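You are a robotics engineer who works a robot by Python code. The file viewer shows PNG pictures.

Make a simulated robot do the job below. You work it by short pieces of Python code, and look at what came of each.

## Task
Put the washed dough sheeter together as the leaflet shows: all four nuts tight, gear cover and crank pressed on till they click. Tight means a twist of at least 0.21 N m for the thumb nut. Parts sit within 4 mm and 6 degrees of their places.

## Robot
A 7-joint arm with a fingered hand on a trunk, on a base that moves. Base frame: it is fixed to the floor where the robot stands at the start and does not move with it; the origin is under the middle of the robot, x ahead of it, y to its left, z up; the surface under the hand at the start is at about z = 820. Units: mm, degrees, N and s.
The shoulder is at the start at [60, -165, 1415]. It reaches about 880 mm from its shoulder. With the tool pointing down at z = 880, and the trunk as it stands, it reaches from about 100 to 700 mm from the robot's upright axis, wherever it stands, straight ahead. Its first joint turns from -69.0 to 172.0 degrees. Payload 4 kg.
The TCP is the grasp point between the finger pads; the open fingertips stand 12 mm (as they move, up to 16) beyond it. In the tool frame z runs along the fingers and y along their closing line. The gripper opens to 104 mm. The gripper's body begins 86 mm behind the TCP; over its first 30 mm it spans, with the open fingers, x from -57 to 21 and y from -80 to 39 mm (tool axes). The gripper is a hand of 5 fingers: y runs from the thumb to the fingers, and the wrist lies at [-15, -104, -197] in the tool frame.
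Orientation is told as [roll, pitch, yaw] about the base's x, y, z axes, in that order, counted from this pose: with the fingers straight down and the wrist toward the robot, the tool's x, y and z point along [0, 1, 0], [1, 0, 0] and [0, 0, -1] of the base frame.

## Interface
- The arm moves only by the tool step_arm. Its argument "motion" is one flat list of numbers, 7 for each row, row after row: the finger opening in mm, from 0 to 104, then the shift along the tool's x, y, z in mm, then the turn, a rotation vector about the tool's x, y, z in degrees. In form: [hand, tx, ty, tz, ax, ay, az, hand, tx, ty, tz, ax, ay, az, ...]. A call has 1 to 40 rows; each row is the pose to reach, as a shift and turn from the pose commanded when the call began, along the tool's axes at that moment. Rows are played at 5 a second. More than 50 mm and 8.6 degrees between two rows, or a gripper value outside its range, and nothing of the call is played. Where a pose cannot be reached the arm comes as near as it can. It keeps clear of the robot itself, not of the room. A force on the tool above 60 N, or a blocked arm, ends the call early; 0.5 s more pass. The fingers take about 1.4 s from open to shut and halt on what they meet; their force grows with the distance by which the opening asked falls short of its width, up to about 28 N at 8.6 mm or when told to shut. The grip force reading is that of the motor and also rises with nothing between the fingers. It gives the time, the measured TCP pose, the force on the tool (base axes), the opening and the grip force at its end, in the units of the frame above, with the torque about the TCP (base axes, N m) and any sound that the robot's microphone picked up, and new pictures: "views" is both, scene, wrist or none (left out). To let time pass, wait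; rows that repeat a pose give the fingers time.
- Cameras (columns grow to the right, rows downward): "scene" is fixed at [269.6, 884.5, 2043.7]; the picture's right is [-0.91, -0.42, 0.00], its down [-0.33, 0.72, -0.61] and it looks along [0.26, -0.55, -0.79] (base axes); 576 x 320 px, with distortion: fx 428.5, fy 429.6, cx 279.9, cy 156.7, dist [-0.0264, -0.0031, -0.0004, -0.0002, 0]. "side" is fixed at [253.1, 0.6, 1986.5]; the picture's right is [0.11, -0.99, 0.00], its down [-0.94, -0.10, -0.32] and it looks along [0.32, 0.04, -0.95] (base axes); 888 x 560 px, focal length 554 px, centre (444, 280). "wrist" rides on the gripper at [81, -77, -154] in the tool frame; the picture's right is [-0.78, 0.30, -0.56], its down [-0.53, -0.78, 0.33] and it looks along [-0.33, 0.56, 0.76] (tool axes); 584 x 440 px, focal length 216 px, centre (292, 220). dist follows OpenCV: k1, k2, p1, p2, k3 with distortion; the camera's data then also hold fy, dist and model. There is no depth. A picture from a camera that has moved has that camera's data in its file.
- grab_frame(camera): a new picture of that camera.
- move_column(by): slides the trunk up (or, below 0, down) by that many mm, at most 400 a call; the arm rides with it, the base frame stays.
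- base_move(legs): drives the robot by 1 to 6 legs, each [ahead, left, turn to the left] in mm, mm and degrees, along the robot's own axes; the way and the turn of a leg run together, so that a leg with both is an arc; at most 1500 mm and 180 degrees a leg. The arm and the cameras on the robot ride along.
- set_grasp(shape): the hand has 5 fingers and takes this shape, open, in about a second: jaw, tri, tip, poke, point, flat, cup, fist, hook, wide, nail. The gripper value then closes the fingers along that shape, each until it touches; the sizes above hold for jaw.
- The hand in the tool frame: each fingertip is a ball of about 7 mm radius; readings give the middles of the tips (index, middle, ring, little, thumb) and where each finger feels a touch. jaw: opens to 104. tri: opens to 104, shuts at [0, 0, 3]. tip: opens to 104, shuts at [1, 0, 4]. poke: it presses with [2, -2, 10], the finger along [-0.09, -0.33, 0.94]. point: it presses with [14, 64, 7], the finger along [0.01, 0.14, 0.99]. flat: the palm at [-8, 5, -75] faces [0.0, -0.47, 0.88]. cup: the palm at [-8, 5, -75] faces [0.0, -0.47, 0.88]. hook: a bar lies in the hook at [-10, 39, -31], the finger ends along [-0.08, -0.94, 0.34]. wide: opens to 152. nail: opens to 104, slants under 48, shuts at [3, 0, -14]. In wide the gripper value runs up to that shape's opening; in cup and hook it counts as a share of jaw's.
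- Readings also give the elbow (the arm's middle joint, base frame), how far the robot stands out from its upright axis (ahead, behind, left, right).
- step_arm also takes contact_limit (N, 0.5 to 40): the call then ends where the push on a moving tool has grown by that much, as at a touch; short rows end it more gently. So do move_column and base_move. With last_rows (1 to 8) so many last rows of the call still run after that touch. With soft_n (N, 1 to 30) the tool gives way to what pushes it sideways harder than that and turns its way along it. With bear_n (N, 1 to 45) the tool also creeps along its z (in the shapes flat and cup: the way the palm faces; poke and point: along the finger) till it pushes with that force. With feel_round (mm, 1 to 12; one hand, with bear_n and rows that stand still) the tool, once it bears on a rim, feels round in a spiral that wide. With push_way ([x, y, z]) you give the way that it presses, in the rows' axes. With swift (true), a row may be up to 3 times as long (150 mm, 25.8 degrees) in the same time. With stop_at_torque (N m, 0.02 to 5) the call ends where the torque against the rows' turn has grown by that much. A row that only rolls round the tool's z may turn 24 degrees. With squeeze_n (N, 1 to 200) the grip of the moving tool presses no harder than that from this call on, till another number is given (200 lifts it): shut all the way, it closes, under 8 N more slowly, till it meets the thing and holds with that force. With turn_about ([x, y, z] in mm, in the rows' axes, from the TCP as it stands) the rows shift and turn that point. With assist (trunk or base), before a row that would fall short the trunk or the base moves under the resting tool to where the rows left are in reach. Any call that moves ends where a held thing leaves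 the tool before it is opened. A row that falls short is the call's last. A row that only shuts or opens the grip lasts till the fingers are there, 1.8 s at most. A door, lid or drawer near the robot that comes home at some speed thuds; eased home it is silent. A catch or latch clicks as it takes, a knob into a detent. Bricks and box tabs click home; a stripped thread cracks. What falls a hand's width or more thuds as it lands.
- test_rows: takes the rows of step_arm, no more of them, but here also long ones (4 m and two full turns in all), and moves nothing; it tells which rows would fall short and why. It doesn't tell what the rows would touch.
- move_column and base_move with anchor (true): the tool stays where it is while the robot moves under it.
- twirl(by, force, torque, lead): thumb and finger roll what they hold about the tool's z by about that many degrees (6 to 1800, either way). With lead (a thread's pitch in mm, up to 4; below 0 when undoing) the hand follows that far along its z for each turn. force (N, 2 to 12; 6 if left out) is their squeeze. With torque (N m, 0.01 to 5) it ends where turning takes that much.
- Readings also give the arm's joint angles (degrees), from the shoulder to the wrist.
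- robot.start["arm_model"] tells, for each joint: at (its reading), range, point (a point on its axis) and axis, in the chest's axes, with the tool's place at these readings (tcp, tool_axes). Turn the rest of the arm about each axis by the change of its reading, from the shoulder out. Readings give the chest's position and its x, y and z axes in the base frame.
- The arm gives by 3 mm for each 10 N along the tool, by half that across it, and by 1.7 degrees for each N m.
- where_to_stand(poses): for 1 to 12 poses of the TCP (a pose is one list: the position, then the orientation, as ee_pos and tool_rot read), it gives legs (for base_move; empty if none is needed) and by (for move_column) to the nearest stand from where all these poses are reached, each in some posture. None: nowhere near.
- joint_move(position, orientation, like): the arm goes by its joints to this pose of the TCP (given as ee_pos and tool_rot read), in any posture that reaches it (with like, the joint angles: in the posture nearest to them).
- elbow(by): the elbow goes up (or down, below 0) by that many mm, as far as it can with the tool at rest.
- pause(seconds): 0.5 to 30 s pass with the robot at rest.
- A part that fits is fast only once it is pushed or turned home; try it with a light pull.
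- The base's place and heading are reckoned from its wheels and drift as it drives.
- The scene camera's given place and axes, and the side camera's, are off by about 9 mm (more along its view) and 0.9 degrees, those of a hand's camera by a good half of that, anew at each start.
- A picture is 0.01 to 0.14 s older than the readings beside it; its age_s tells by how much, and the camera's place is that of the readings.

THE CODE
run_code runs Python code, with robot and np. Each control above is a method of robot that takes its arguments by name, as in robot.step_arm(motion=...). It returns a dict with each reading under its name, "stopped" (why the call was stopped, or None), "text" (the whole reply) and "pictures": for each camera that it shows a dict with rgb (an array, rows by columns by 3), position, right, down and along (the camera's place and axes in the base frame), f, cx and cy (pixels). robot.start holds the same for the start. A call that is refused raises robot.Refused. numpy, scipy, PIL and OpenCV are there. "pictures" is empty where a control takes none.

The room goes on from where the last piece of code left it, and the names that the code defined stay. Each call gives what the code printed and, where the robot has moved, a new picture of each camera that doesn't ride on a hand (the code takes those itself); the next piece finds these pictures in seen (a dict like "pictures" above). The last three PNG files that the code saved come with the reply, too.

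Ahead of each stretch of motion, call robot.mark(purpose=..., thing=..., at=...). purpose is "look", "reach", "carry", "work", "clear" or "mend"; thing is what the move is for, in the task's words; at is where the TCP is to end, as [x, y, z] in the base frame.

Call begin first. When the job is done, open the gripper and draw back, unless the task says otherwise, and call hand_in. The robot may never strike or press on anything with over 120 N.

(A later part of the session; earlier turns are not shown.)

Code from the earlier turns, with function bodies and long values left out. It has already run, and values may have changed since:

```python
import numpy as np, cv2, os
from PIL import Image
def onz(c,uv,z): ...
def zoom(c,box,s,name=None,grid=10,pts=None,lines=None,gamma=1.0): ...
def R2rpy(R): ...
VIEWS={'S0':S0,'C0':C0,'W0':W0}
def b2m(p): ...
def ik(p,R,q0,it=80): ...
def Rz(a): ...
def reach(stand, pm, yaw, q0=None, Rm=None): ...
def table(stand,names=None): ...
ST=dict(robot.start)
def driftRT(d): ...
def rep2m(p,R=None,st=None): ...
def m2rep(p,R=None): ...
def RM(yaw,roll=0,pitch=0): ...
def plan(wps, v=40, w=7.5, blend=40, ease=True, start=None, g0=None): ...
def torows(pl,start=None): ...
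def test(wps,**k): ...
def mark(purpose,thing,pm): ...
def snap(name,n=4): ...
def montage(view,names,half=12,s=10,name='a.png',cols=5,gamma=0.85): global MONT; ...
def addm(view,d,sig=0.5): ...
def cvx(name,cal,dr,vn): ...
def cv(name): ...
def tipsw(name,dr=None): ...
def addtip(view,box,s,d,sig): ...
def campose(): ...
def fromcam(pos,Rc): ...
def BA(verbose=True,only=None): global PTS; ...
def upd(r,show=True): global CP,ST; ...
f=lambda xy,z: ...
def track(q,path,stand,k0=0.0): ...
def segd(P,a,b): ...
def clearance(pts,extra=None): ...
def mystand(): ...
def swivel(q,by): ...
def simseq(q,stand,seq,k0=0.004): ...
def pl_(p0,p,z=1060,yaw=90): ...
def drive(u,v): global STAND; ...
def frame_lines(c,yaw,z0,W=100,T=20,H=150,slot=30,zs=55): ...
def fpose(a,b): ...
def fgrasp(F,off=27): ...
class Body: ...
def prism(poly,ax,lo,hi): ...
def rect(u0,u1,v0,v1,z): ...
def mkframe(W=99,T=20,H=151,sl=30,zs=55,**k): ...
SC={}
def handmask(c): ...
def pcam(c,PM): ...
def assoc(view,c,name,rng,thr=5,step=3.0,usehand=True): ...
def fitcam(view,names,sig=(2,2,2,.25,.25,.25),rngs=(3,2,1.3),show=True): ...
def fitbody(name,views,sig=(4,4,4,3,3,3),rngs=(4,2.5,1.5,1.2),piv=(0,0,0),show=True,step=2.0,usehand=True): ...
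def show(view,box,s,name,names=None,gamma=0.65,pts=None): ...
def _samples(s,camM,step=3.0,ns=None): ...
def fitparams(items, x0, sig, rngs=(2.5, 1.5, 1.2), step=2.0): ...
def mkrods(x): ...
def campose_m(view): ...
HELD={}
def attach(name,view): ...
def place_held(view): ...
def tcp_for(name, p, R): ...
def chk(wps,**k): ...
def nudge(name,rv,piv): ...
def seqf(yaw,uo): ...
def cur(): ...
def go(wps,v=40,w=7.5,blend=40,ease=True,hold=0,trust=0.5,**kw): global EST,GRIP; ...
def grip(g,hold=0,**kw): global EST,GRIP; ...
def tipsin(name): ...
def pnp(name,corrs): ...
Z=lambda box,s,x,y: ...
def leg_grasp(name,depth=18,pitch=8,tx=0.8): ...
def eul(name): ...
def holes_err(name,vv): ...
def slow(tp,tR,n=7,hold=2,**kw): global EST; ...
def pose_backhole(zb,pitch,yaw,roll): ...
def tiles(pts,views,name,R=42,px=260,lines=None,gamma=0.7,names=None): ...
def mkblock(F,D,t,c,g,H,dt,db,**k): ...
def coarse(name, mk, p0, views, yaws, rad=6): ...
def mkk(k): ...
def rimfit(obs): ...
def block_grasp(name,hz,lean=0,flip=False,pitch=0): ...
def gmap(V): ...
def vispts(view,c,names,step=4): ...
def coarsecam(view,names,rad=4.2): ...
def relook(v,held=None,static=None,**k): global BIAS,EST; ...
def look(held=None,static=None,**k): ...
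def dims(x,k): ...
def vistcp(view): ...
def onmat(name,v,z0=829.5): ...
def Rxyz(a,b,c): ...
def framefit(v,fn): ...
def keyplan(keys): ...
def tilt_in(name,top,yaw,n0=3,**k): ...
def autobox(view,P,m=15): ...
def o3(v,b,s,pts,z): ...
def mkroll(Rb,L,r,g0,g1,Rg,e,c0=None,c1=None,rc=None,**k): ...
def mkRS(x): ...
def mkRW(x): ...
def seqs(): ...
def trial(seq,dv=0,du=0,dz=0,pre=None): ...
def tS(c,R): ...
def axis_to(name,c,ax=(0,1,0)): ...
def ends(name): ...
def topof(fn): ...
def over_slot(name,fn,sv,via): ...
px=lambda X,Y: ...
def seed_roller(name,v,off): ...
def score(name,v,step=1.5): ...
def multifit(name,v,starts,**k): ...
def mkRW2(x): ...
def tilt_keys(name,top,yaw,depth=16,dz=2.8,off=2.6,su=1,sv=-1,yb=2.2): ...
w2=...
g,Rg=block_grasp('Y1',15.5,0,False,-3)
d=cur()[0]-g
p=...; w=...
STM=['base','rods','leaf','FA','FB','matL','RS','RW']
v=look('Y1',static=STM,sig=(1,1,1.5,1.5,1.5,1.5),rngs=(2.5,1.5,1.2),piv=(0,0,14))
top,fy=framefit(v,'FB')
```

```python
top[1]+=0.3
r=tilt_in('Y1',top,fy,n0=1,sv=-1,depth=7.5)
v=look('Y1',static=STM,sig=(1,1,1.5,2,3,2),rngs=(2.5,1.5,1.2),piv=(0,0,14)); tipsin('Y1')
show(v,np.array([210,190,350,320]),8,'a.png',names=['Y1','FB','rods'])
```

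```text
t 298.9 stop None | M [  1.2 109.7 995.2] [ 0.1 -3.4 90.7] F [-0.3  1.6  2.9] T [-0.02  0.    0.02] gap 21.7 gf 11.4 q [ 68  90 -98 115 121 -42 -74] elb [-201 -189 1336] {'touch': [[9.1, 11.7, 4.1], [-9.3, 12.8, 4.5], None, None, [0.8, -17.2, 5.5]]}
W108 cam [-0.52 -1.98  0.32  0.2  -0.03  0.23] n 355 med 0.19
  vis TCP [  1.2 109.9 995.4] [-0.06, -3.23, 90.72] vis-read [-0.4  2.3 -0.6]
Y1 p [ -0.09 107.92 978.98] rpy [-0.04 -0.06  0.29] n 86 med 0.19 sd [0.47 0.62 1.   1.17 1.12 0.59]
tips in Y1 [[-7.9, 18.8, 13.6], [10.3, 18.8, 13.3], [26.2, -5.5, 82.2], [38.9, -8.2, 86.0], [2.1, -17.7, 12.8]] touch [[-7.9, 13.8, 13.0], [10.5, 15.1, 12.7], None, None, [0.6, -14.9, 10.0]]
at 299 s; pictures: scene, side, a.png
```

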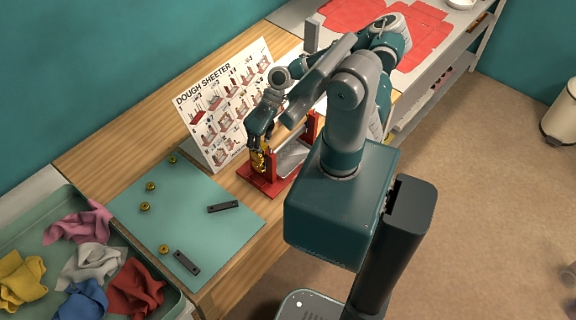

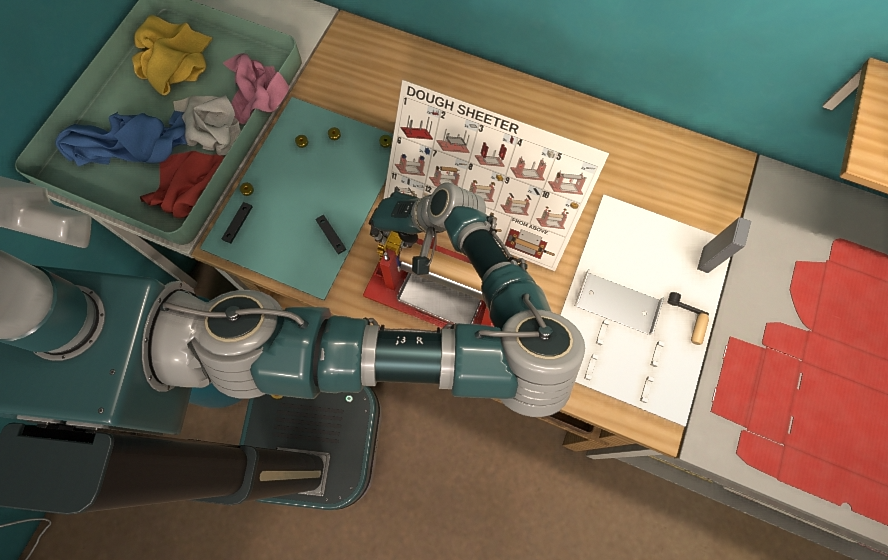

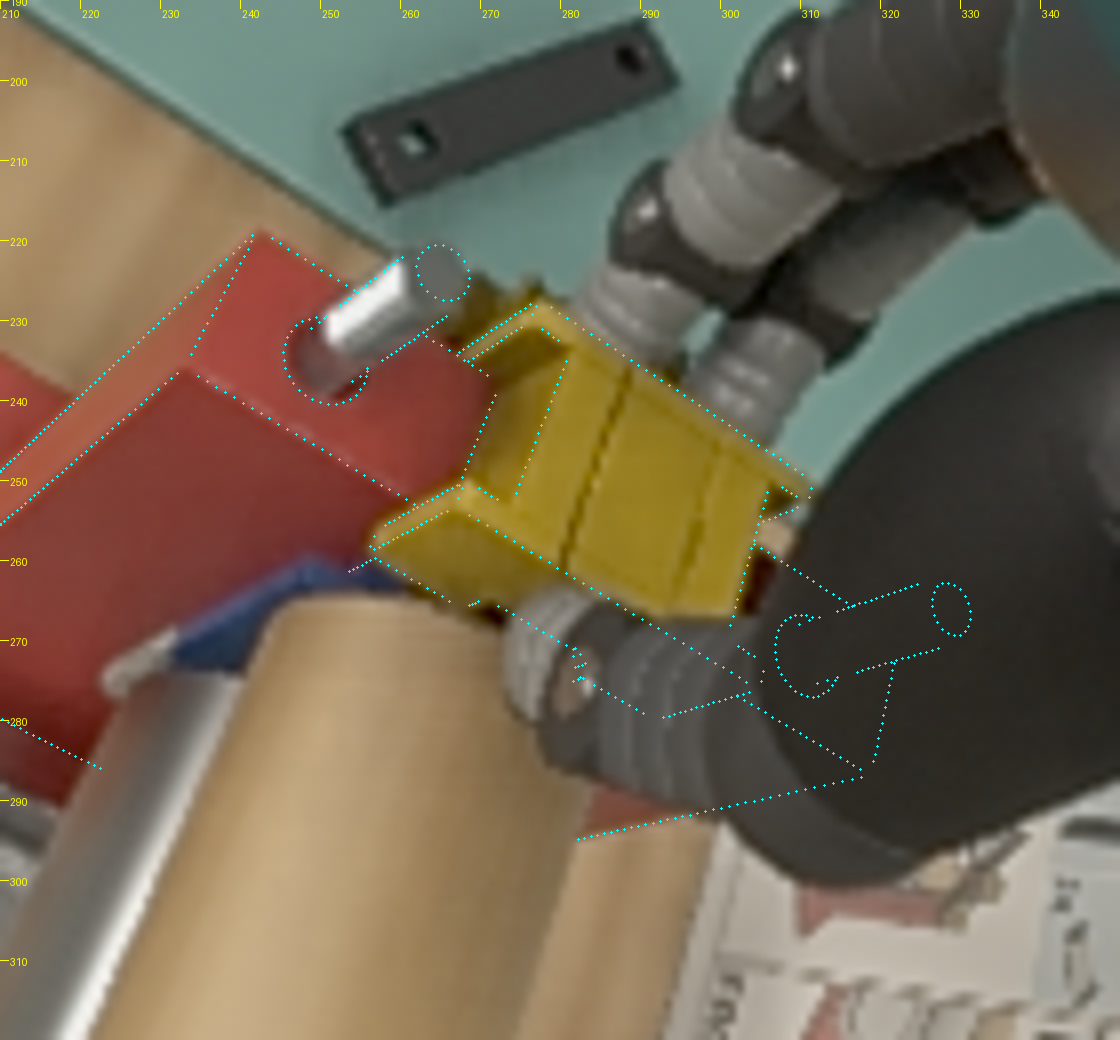

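```python
mark('clear','second yellow block',[0,110,1040])
p,R=cur(); pl=[(p+[0,0.4,1.3],R,0),(p+[0,0.4,1.3],R,0),(p+[0,0.4,1.3],R,40)]
r=upd(robot.step_arm(motion=torows(pl))); GRIP=40
HELD.clear(); SC['Y1'].p=np.array([0,109.5,963.5]); SC['Y1'].R=np.eye(3)
v=look(static=STM); fitbody('Y1',[v],sig=(.5,.5,3,1,1,1),rngs=(3,2,1.2))
show(v,np.array([210,190,350,320]),8,'a.png',names=['Y1','FB','U2','RW'])
```

```text
t 300.7 stop None | M [  0.6 108.3 994.8] [ 0.1 -3.4 90.7] F [-0.1  0.2  0.6] T [-0.01 -0.01 -0.02] gap 42.1 gf 0.2 q [ 68  90 -98 115 121 -42 -74] elb [-201 -189 1336] {'mean force': [0.28, 0.78, 0.5], 'touch': [None, None, None, None, [4.3, -35.7, 11.7]]}
W109 cam [ 0.58 -1.38 -0.18  0.07 -0.21  0.14] n 397 med 0.2
  vis TCP [  1.  108.3 996.8] [-0.07, -3.42, 90.67] vis-read [-0.   2.2  1.4]
Y1 p [  0.17 108.91 964.33] rpy [0.87 0.02 0.73] n 98 med 0.09 sd [0.6  1.   1.26 1.26 0.79 0.68]
at 301 s; pictures: scene, side, a.png
```

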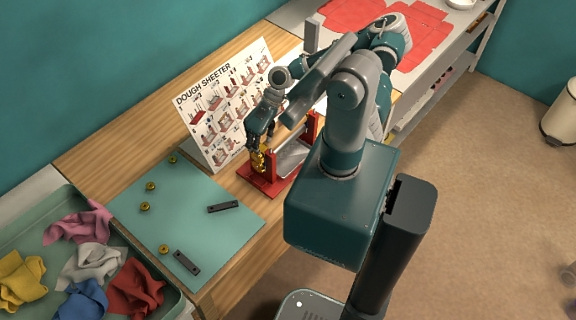

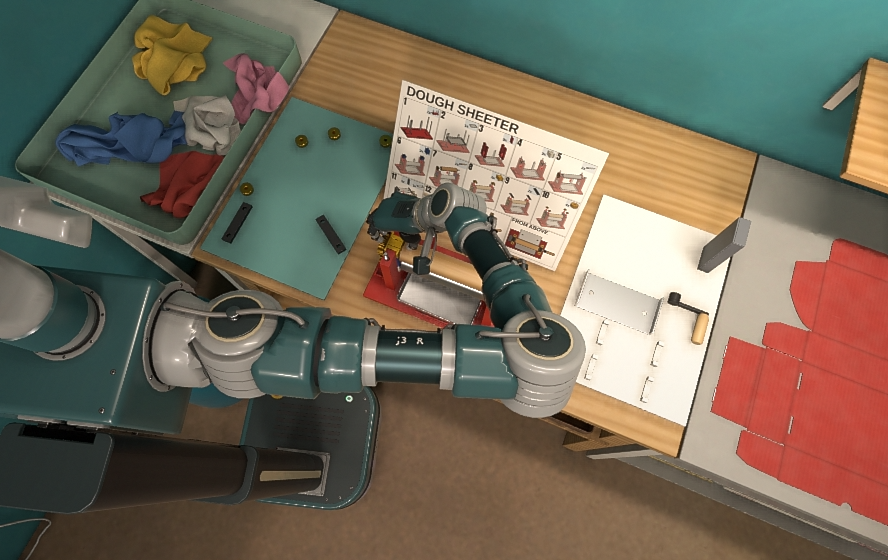

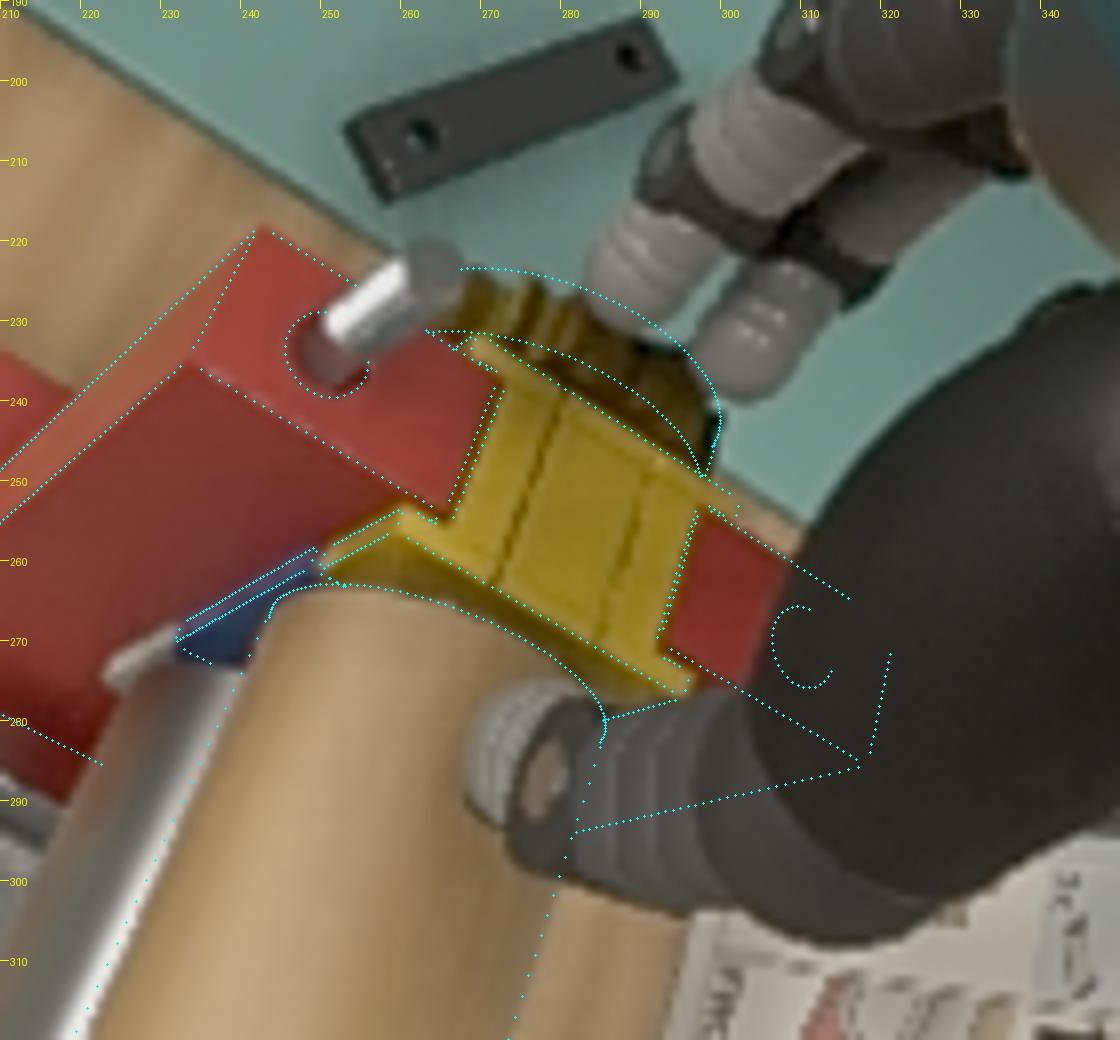

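```python
def mkbar(L,W,T,rh,d=35.85,**k):
    S=prism([(-L/2,-W/2),(L/2,-W/2),(L/2,W/2),(-L/2,W/2)],2,0,T)
    ci=[((s*d,0,T),(0,0,1),rh) for s in(1,-1)]
    return Body(S,[((-L/2,-W/2,0),(L/2,W/2,T))],[],ci,**k)
Z0=829.0
def mK1(x): return mkbar(x[0],x[1],x[2],x[3],x[4],p=(x[6],x[7],x[5]),R=Rz(x[8]))
def mK2(x): return mkbar(x[0],x[1],x[2],x[3],x[4],p=(x[9],x[10],x[5]),R=Rz(x[11]))
c=cv('W98'); 
h=b2m(onz(c,np.array([[120+825/3.6,100+714/3.6],[120+900/3.6,100+917/3.6],[120+433/3.6,100+437/3.6],[120+256/3.6,100+598/3.6]]),840)); print(np.round(h,1))
k2=(h[0]+h[1])/2; a2=np.degrees(np.arctan2(*(h[0]-h[1])[[1,0]])); k1=(h[2]+h[3])/2; a1=np.degrees(np.arctan2(*(h[2]-h[3])[[1,0]]))
xK=fitparams([('K1',mK1,['W98','W99','W104','W82']),('K2',mK2,['W98','W104','W105','W64','W79'])],[99,20,11,4.6,35.85,829,k1[0],k1[1],a1,k2[0],k2[1],a2],[3,3,2,1,.5,1,2,2,2,2,2,2],rngs=(3,2,1.5,1.2))
show('W98',np.array([150,180,400,390]),4.5,'a.png',names=['K1','K2'])
show('W104',np.array([80,60,300,340]),4,'b.png',names=['K1','K2'])
```

```text
[[ 36.6 317.4 840. ]
 [ -3.2 258.3 840. ]
 [ -1.7 493.  840. ]
 [-72.7 493.1 840. ]]
x [99.64, 21.87, 8.39, 4.78, 35.97, 829.15, -36.44, 492.74, -0.17, 18.02, 285.69, 56.14] 
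 sd [0.18, 0.1, 0.27, 0.08, 0.11, 0.23, 0.1, 0.06, 0.11, 0.07, 0.09, 0.11] n 1306 med 0.18
at 301 s; pictures: a.png, b.png
```

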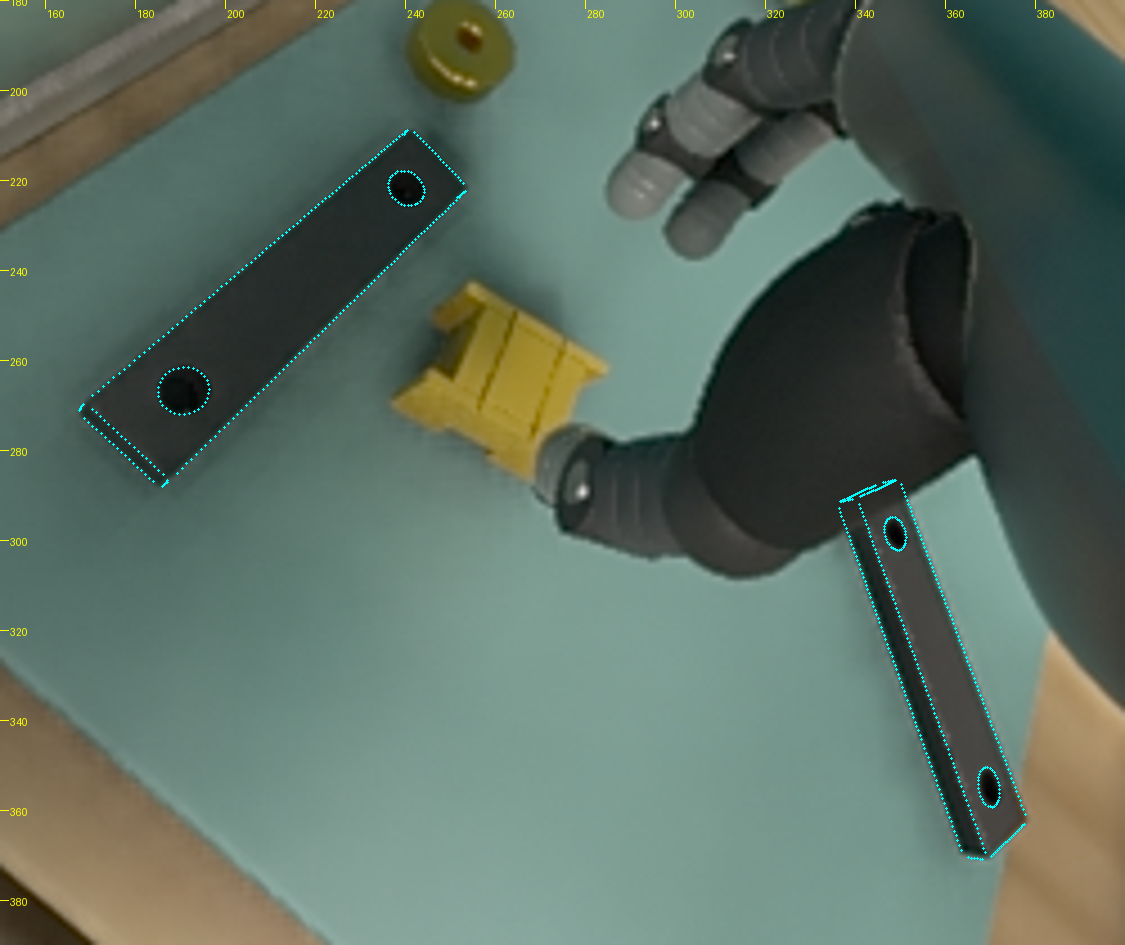

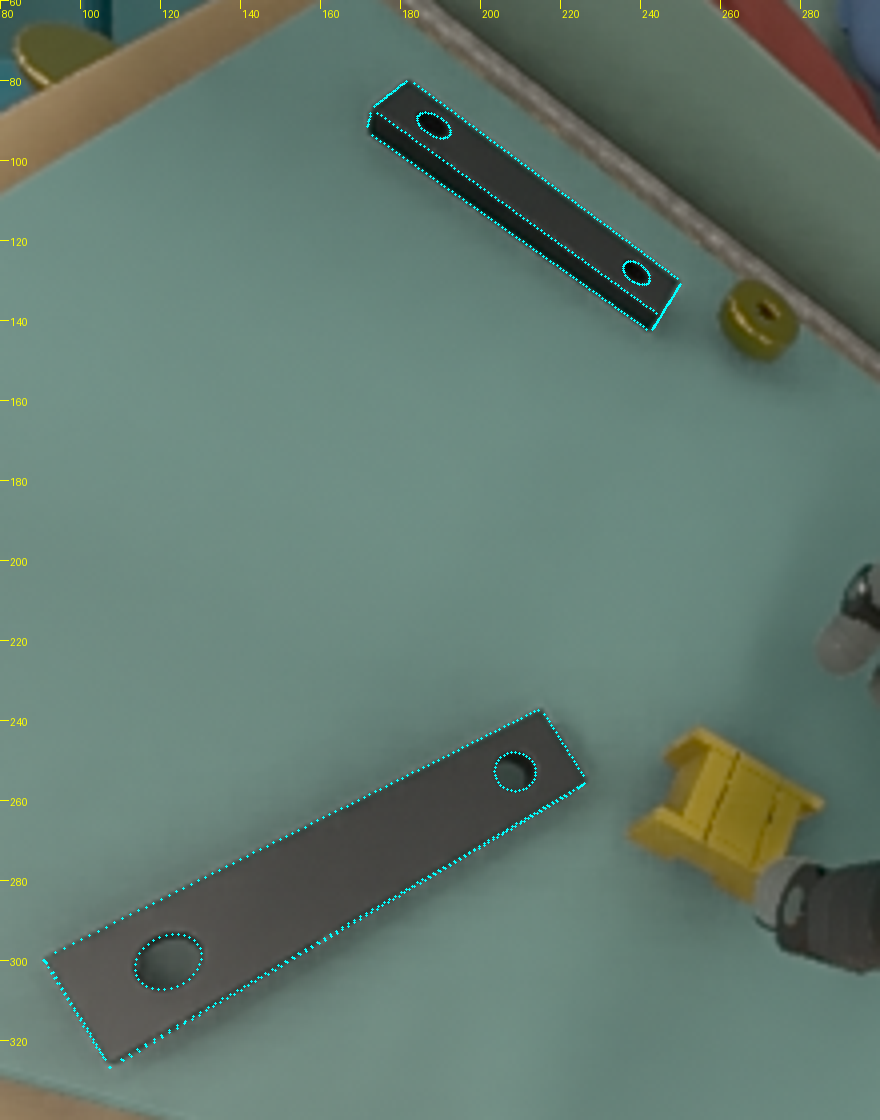

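```python
def bar_grasp(name,flip=False,z=839.2):
    b=SC[name]; yaw=np.degrees(np.arctan2(b.R[1,0],b.R[0,0]))+(-90 if flip else 90); R=RM(yaw,0,-1.0)
    g=b.p-R@[0.4,-1.0,0]; g[2]=z; return g,R
p,R=cur()
for fl in(False,True):
    g,Rg=bar_grasp('K2',fl); yw=R2rpy(Rg)[2]
    w2=[([p[0],p[1],1035],None,None),([20,220,1040],RM((90+yw)/2,0,-2),None),(g+[0,0,120],Rg,38),(g+[0,0,35],Rg,38)]
    print(fl,np.round(g,1),yw); chk(w2,v=45,w=8); chk(w2+[(g,None,None)],v=45,w=8)
    simseq(np.array(ST['joint angles'],float),mystand(),[('k2',w2+[(g,None,None)]),('pl',[(g+[0,0,150],None,None),([0,130,1045],RM(90),None),([0,110,995],None,None)])])
```

```text
False [ 17.4 286.6 839.2] 146.13586304040624
rows 12 err 0 clear 72 lim 27 [  60   42  -93   83  111  -67 -101] | every row is in reach
rows 13 err 0 clear 48 lim 27 [  56   39  -93   78  110  -65 -105] | every row is in reach
 k2     err    0 clear   48 lim  27 [  56   39  -92   78  110  -65 -105] [ -37    5 1193]
 pl     err    0 clear   58 lim  24 [ 57  89 -86 116 114 -42 -68] [-198 -187 1336]
True [ 18.6 284.8 839.2] -33.8641369595938
rows 20 err 0 clear 64 lim 3 [  44   35  -89  110   16 -104  128] | every row is in reach
rows 21 err 0 clear 48 lim 4 [  42   33  -89  104   13 -100  128] | every row is in reach
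 k2     err    0 clear   48 lim   2 [  42   33  -89  104   13 -100  128] [ -77   25 1126]
 pl     err    0 clear   54 lim   1 [ 62  89 -91 116 115 -42 -68] [-198 -187 1336]
at 301 s; pictures: scene, side
```

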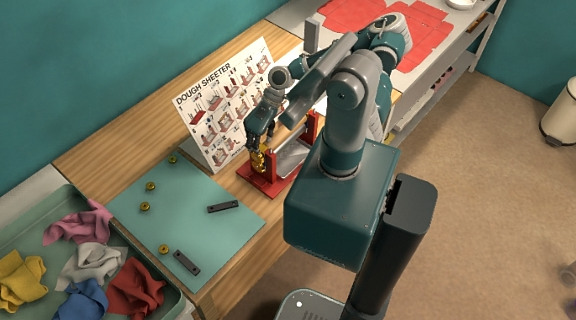

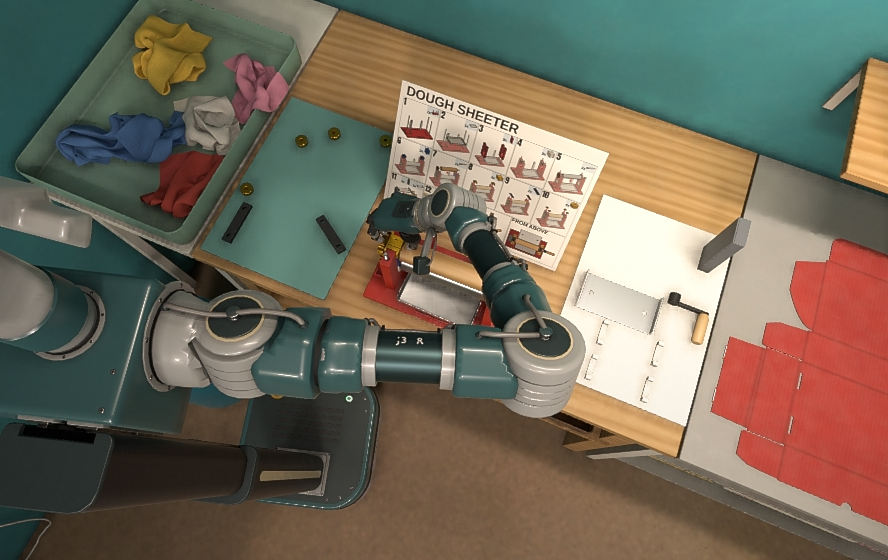

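```python
g,Rg=bar_grasp('K2'); 
r=go([([p[0],p[1],1030],None,None)],v=40)
mark('reach','first black bar',g)
r=go([([8,160,1042],RM(100,0,-2),None),([18,270,1000],RM(135,0,-1),40),(g+[0,0,80],Rg,38),(g+[0,0,28],Rg,38)],v=45,w=8,hold=2)
STATIC=['base','rods','matL','leaf','FB','K1','K2']
v=look(); fitbody('K2',[v],sig=(2,2,.2,.2,.2,3),rngs=(2,1.5,1.2))
show(v,np.array([120,100,420,400]),3.6,'a.png',names=['K1','K2','matL'])
snap('Cx'); zoom(cv('Cx'),np.array([170,110,310,230]),8,'b.png',gamma=0.7); print(b2m(cv(v)['position']))
```

```text
t 301.7 stop None | M [   3.6  111.2 1029.8] [ 0.2 -3.4 90.8] F [0.1 0.9 0.3] T [-0.   -0.03  0.01] gap 39.8 gf 0.2 q [ 71  93 -94 118 120 -48 -70] elb [-213 -192 1335] {}
t 304.4 stop None | M [ 16.2 284.9 866.4] [ -0.1  -1.2 145.7] F [-0.1  0.2 -0.2] T [-0.   -0.03 -0.01] gap 38.4 gf 0.0 q [  65   42 -102   84  116  -62 -103] elb [ -25   -5 1228] {'mean force': [0.04, -0.28, -0.66]}
W110 cam [ 1.71  2.2   0.5  -0.14 -0.05 -0.19] n 179 med 0.25
  vis TCP [ 17.4 285.1 865.6] [0.08, -1.38, 145.65] vis-read [ 1.1  2.4 -0.2]
K2 p [ 17.98 285.76 829.13] rpy [-0.02 -0.03 55.75] n 110 med 0.12 sd [0.2  0.24 0.2  0.2  0.22 0.35]
[  46.50591413  167.85314489 1025.55333064]
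at 304 s; pictures: scene, side, a.png, b.png
```

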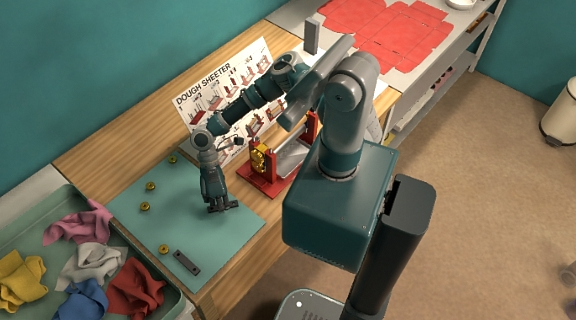

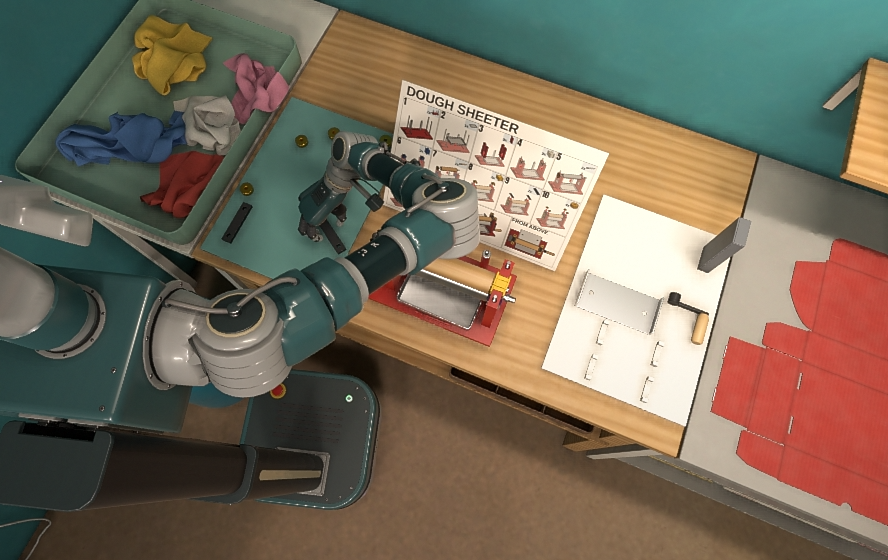

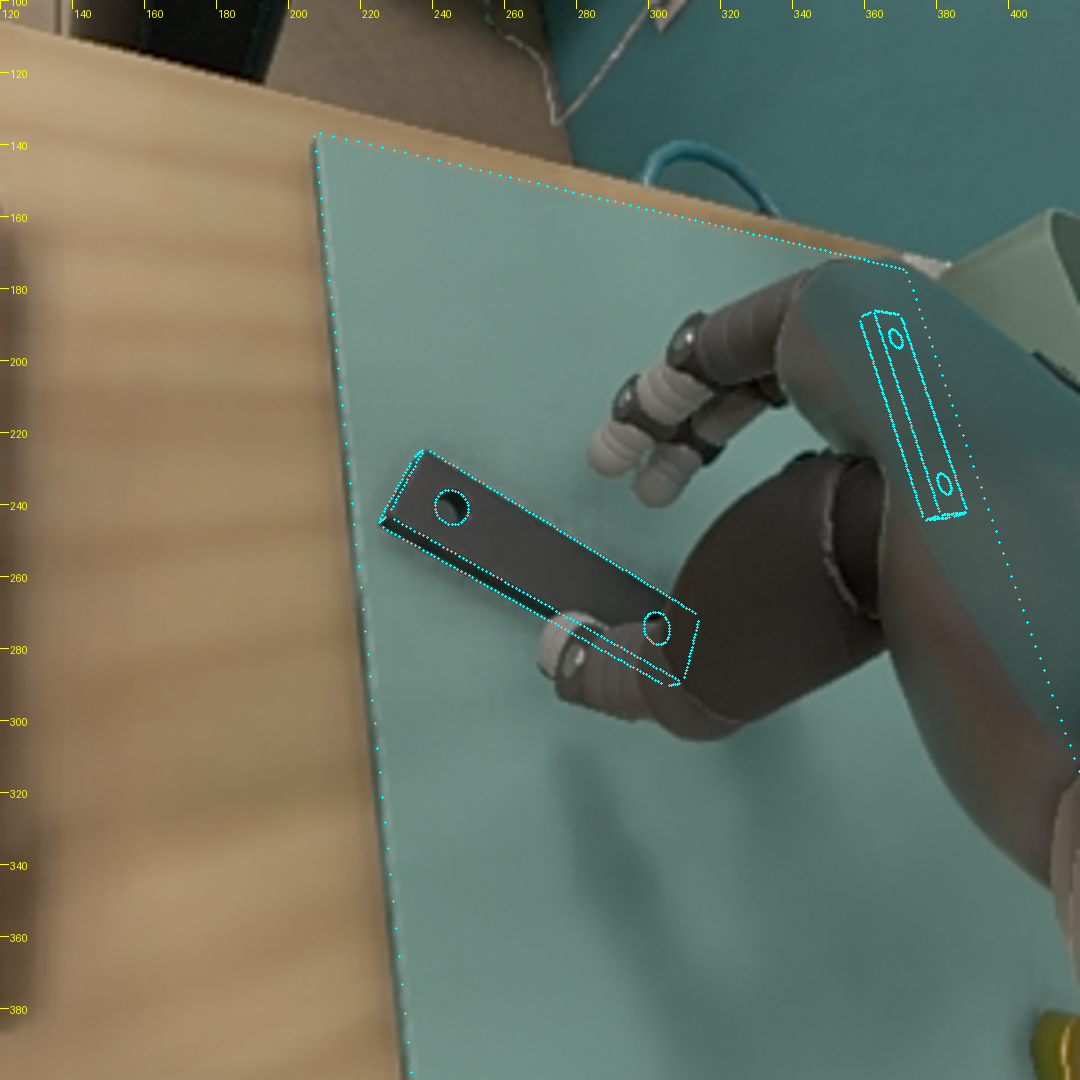

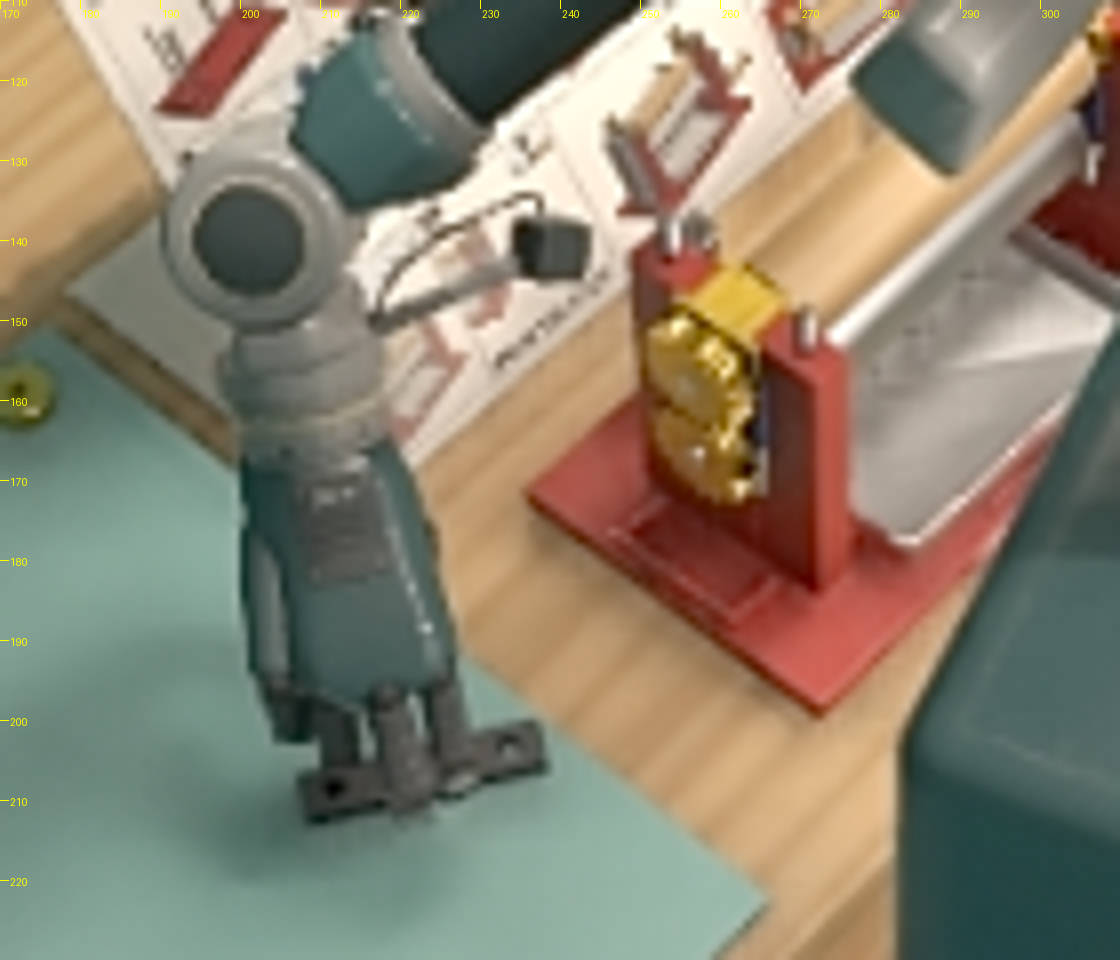

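```python
g,Rg=bar_grasp('K2')
r=go([(g+[0,0,10],Rg,None),(g-[0,0,2.5],Rg,None)],v=12,blend=3,contact_limit=2.5)
v=look(); tipsin('K2'); print(cur()[0]-g, ST['fingertips'])
show(v,np.array([200,160,360,320]),6,'a.png',names=['K2'])
```

```text
t 306.5 stop stopped in row 5: the force on the tool changed by as much as was asked; the commanded pose now lies on the row's line, as far along as the tool got | M [ 16.4 287.5 840.5] [ -0.3  -0.7 146.1] F [ 0.4 -1.8  2. ] T [-0.03 -0.02  0.01] gap 37.4 gf 0.1 q [  62   40 -102   80  115  -60 -105] elb [ -24    6 1209] {'touch': [None, None, None, None, [4.1, -29.4, 11.3]], 'stopped in row 5': "the force on the tool changed by as much as was asked; the commanded pose now lies on the row's line, as far along as the tool got"}
W111 cam [ 1.62  1.81 -0.17 -0.08  0.11 -0.08] n 175 med 0.2
  vis TCP [ 17.1 287.5 840.2] [-0.15, -0.7, 146.13] vis-read [ 1.2  2.3 -0.3]
tips in K2 [[-7.2, 27.8, 7.6], [9.2, 27.7, 7.0], [25.8, -6.1, 67.2], [38.2, -6.8, 72.9], [0.9, -24.8, 8.0]] touch [None, None, None, None, [-3.0, -27.6, -0.6]]
[-0.29679161  0.83338518  0.96855744] [[8.0, 26.1, 3.7], [-8.4, 25.9, 4.4], [-24.9, -7.3, -56.2], [-37.4, -8.0, -61.9], [0.2, -26.5, 2.7]]
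at 306 s; pictures: scene, side, a.png
```

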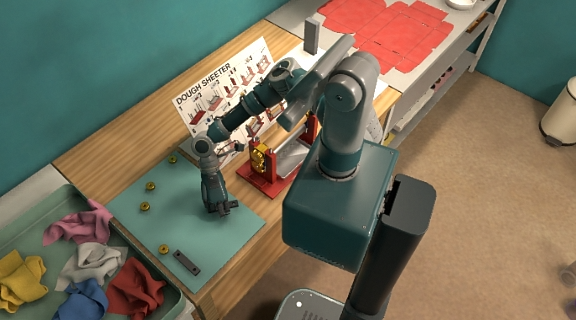

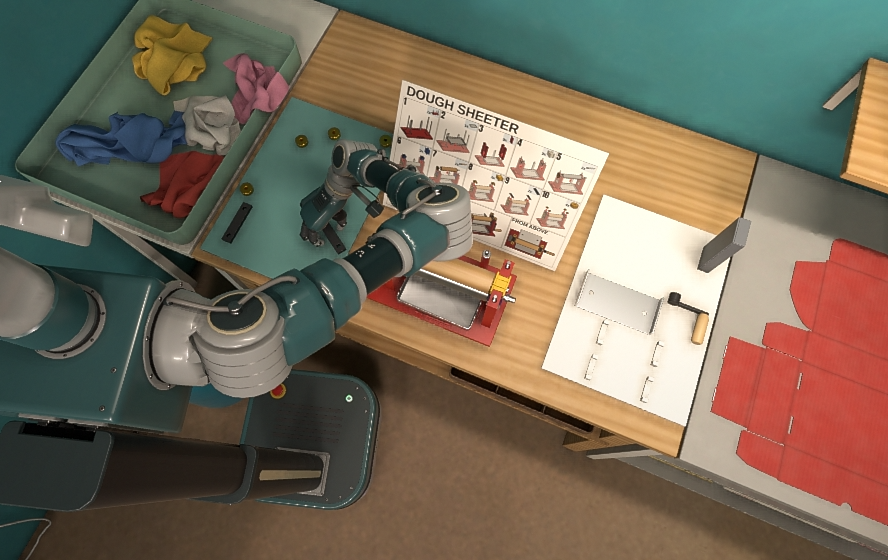

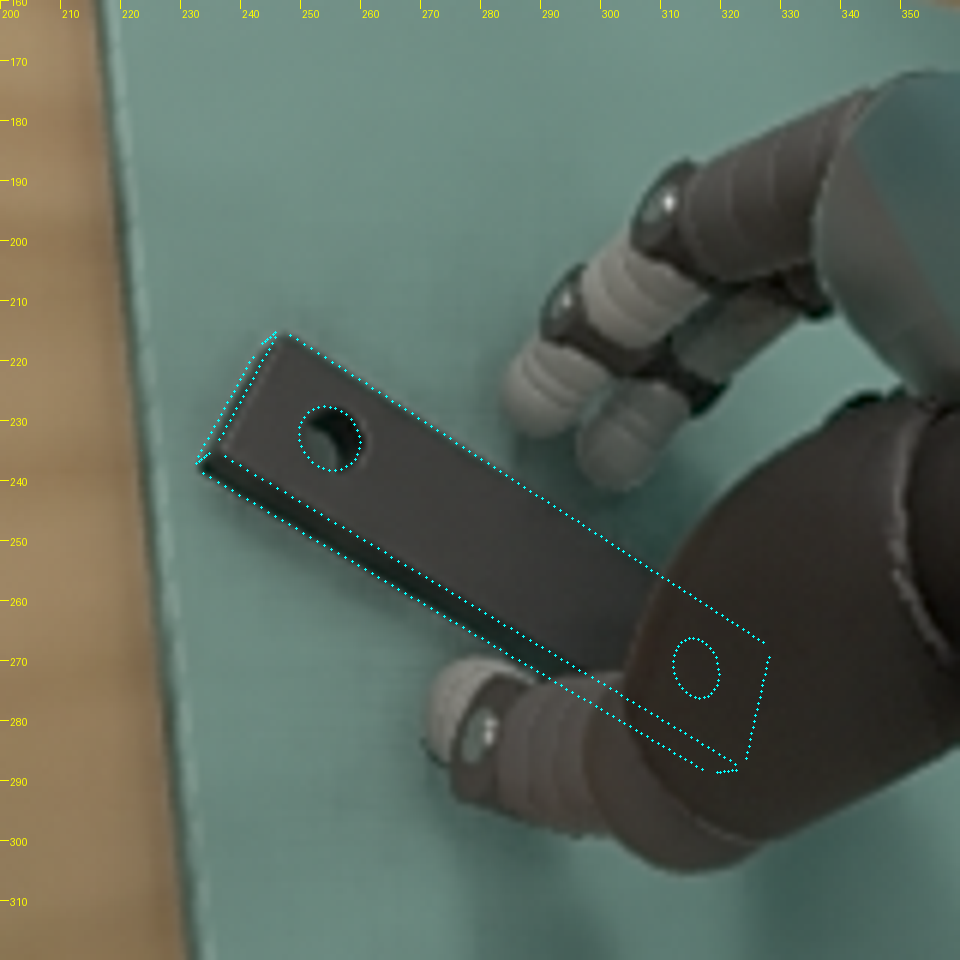

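```python
r=grip(0,squeeze_n=9,bear_n=3.5); print(ST['fingertips'])
STATIC=['base','rods','matL','leaf','FB','K1']
v=look(static=STATIC); fitbody('K2',[v],sig=(2,2,.3,2,.3,3),rngs=(3,2,1.2)); attach('K2',v); tipsin('K2')
show(v,np.array([200,160,360,320]),6,'a.png',names=['K2'])
```

```text
t 308.4 stop None | M [ 17.8 288.5 839.9] [ -0.3  -0.6 146.1] F [ 0.3 -0.9  2.5] T [-0.08 -0.08  0.04] gap 16.1 gf 9.1 q [  62   40 -102   80  115  -60 -105] elb [ -24    6 1209] {'touch': [[9.1, 7.5, 3.8], [-8.6, 7.0, 4.0], None, None, [1.0, -15.3, 5.1]]}
[[8.0, 12.6, 3.5], [-9.3, 13.2, 3.9], [-25.1, -8.0, -61.9], [-36.0, -7.4, -67.5], [0.2, -19.1, 3.0]]
W112 cam [ 1.81  1.25 -0.28  0.02  0.09 -0.02] n 87 med 0.16
  vis TCP [ 17.7 287.7 840.6] [-0.24, -0.48, 146.14] vis-read [0.9 1.4 0.5]
K2 p [ 19.22 285.91 829.13] rpy [ 0.1  -0.27 54.3 ] n 83 med 0.12 sd [0.33 0.41 0.3  1.53 0.33 0.84]
tips in K2 [[-7.8, 14.7, 8.0], [9.5, 15.8, 7.6], [26.0, -5.3, 73.3], [36.8, -4.4, 78.9], [1.0, -16.8, 8.3]] touch [[-8.8, 9.5, 7.7], [9.0, 9.6, 7.5], None, None, [0.1, -13.0, 6.2]]
at 308 s; pictures: scene, side, a.png
```

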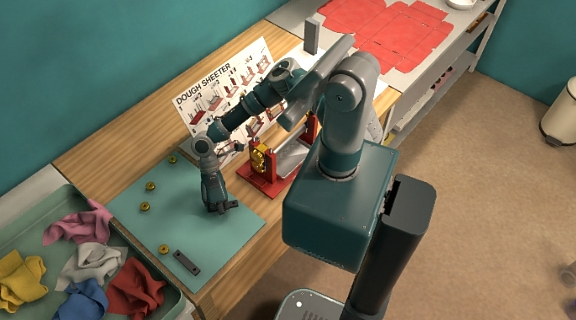

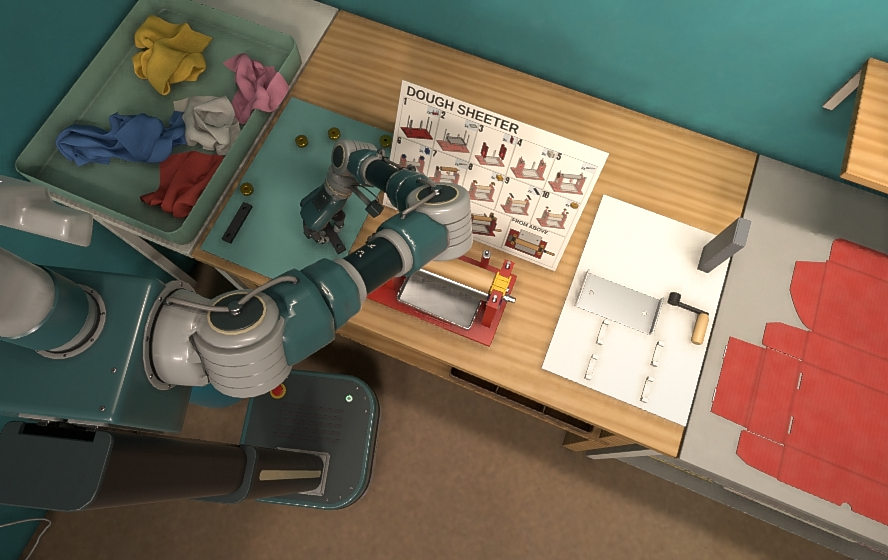

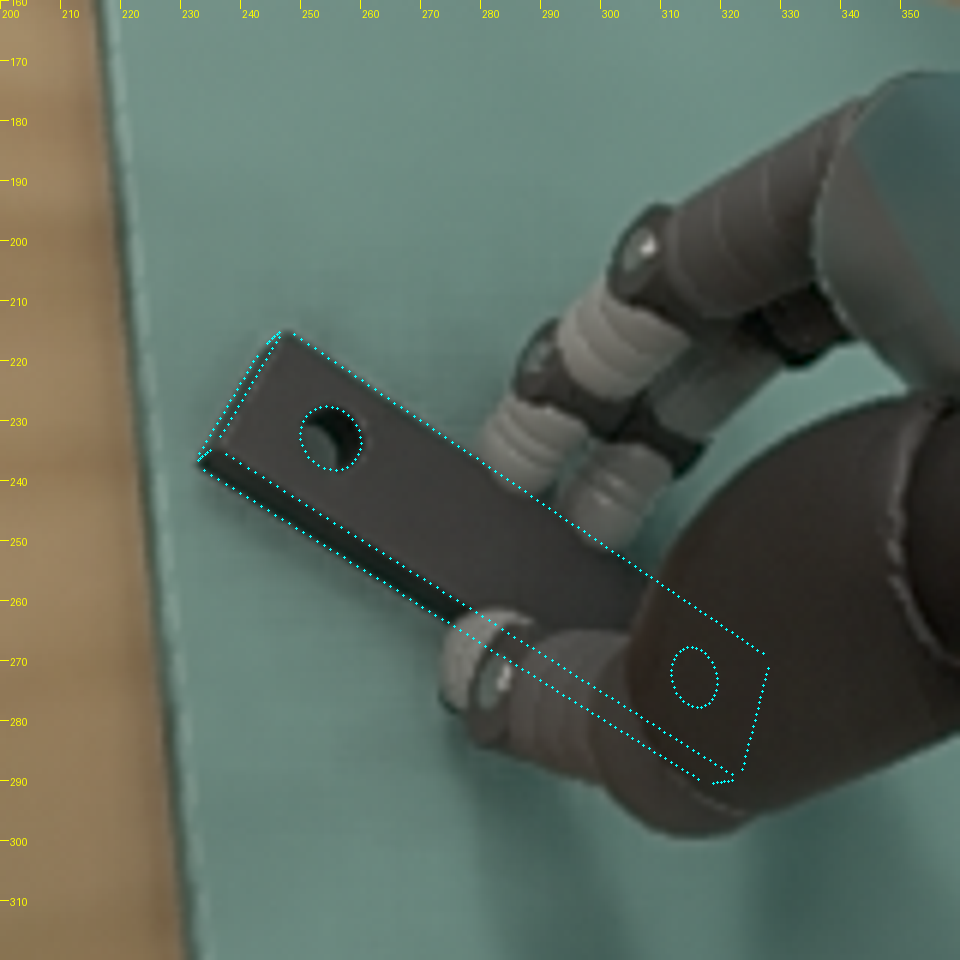

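```python
mark('carry','first black bar',[0,110,999])
p,R=cur(); r=slow(p+[0,0,16],R,n=4,hold=2)
v=look(static=STATIC); fitbody('K2',[v],sig=(1,1,1.5,3,2,2),rngs=(3,2,1.2)); attach('K2',v); tipsin('K2')
show(v,np.array([200,160,360,320]),6,'a.png',names=['K2'])
```

```text
t 309.8 stop None | M [ 16.5 286.3 856.3] [ -0.4  -0.7 146.1] F [-0.1  0.8  0.3] T [ 0.   -0.01  0.02] gap 16.1 gf 8.7 q [  64   41 -101   83  115  -61 -104] elb [ -25    1 1220] {'mean force': [-0.15, 0.13, -0.14], 'touch': [[9.2, 7.6, 4.7], [-9.2, 8.2, 4.0], None, None, [-0.2, -14.7, 2.3]]}
W113 cam [ 2.33  1.27  0.59 -0.02  0.05 -0.07] n 81 med 0.17
  vis TCP [ 17.3 286.5 856.2] [-0.34, -0.64, 146.1] vis-read [1.6 2.  0.1]
K2 p [ 19.11 284.7  845.01] rpy [-0.89 -1.4  53.38] n 85 med 0.14 sd [0.6  0.63 1.3  1.69 1.83 0.99]
tips in K2 [[-8.0, 14.7, 8.2], [9.2, 16.1, 7.5], [26.9, -2.6, 75.6], [39.7, -3.2, 80.7], [1.3, -16.6, 7.7]] touch [[-9.0, 9.7, 6.9], [9.4, 11.1, 7.3], None, None, [1.5, -12.2, 8.5]]
at 310 s; pictures: scene, side, a.png
```

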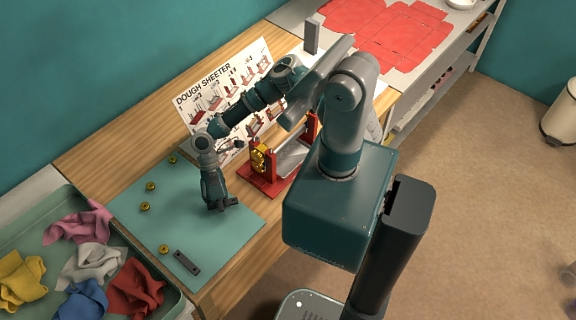

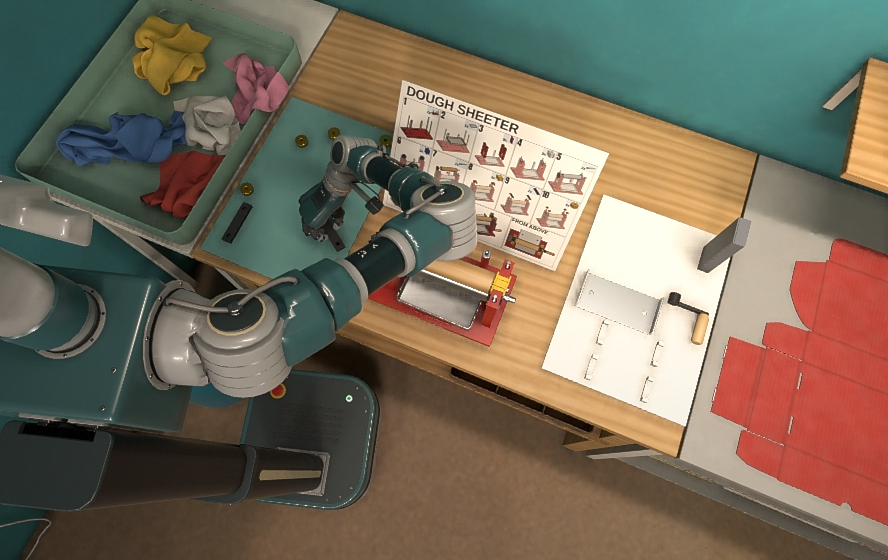

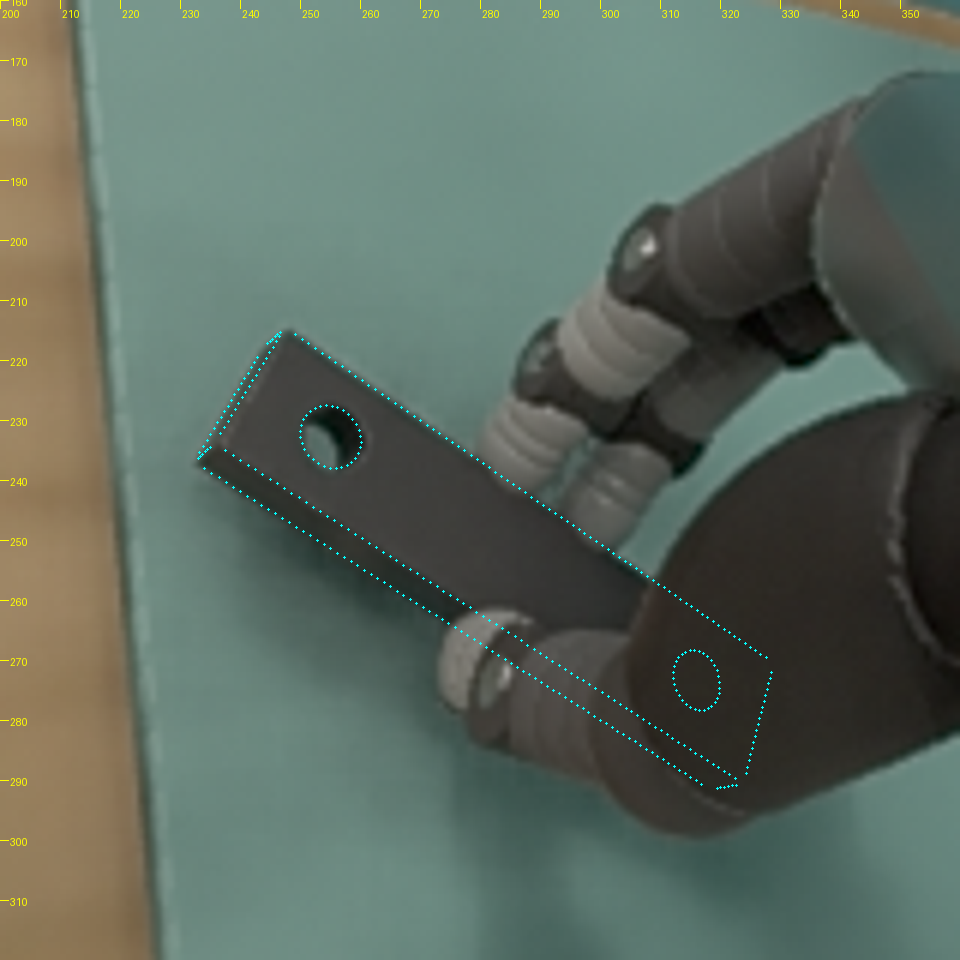

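```python
Know=(SC['K2'].p.copy(),SC['K2'].R.copy())
for vv in('W110','W111','W112'):
    SC['K2'].p=np.array([18.3,285.8,829.13]); SC['K2'].R=Rz(55.5)
    fitbody('K2',[vv],sig=(2,2,.05,.05,.05,3),rngs=(2,1.5,1.2),step=1.0)
    tp,tR=vistcp(vv); b=SC['K2']; print('   in hand',np.round(tR.T@(b.p-tp),2),np.round(R2rpy(tR)[2]-90-eul('K2')[2],2))
SC['K2'].p,SC['K2'].R=Know
m=VIEWS['W112']['mask']; im=(VIEWS['W112']['rgb']*(1-0.5*(m>0))[...,None]).astype(np.uint8); Image.fromarray(im[160:320,200:360]).resize((960,960)).save('a.png')
```

```text
K2 p [ 17.98 285.8  829.13] rpy [-0.   -0.   55.78] n 265 med 0.12 sd [0.13 0.15 0.05 0.05 0.05 0.22]
   in hand [-0.95 -0.94 36.47] -0.13
K2 p [ 18.1  286.31 829.13] rpy [-0.   -0.   55.99] n 253 med 0.11 sd [0.15 0.14 0.05 0.05 0.05 0.3 ]
   in hand [ 0.43 -1.64 11.02] 0.14
K2 p [ 19.24 285.9  829.13] rpy [-0.   -0.   54.44] n 197 med 0.1 sd [0.2  0.17 0.05 0.05 0.05 0.4 ]
   in hand [ 0.65 -2.37 11.4 ] 1.7
at 310 s; pictures: a.png
```

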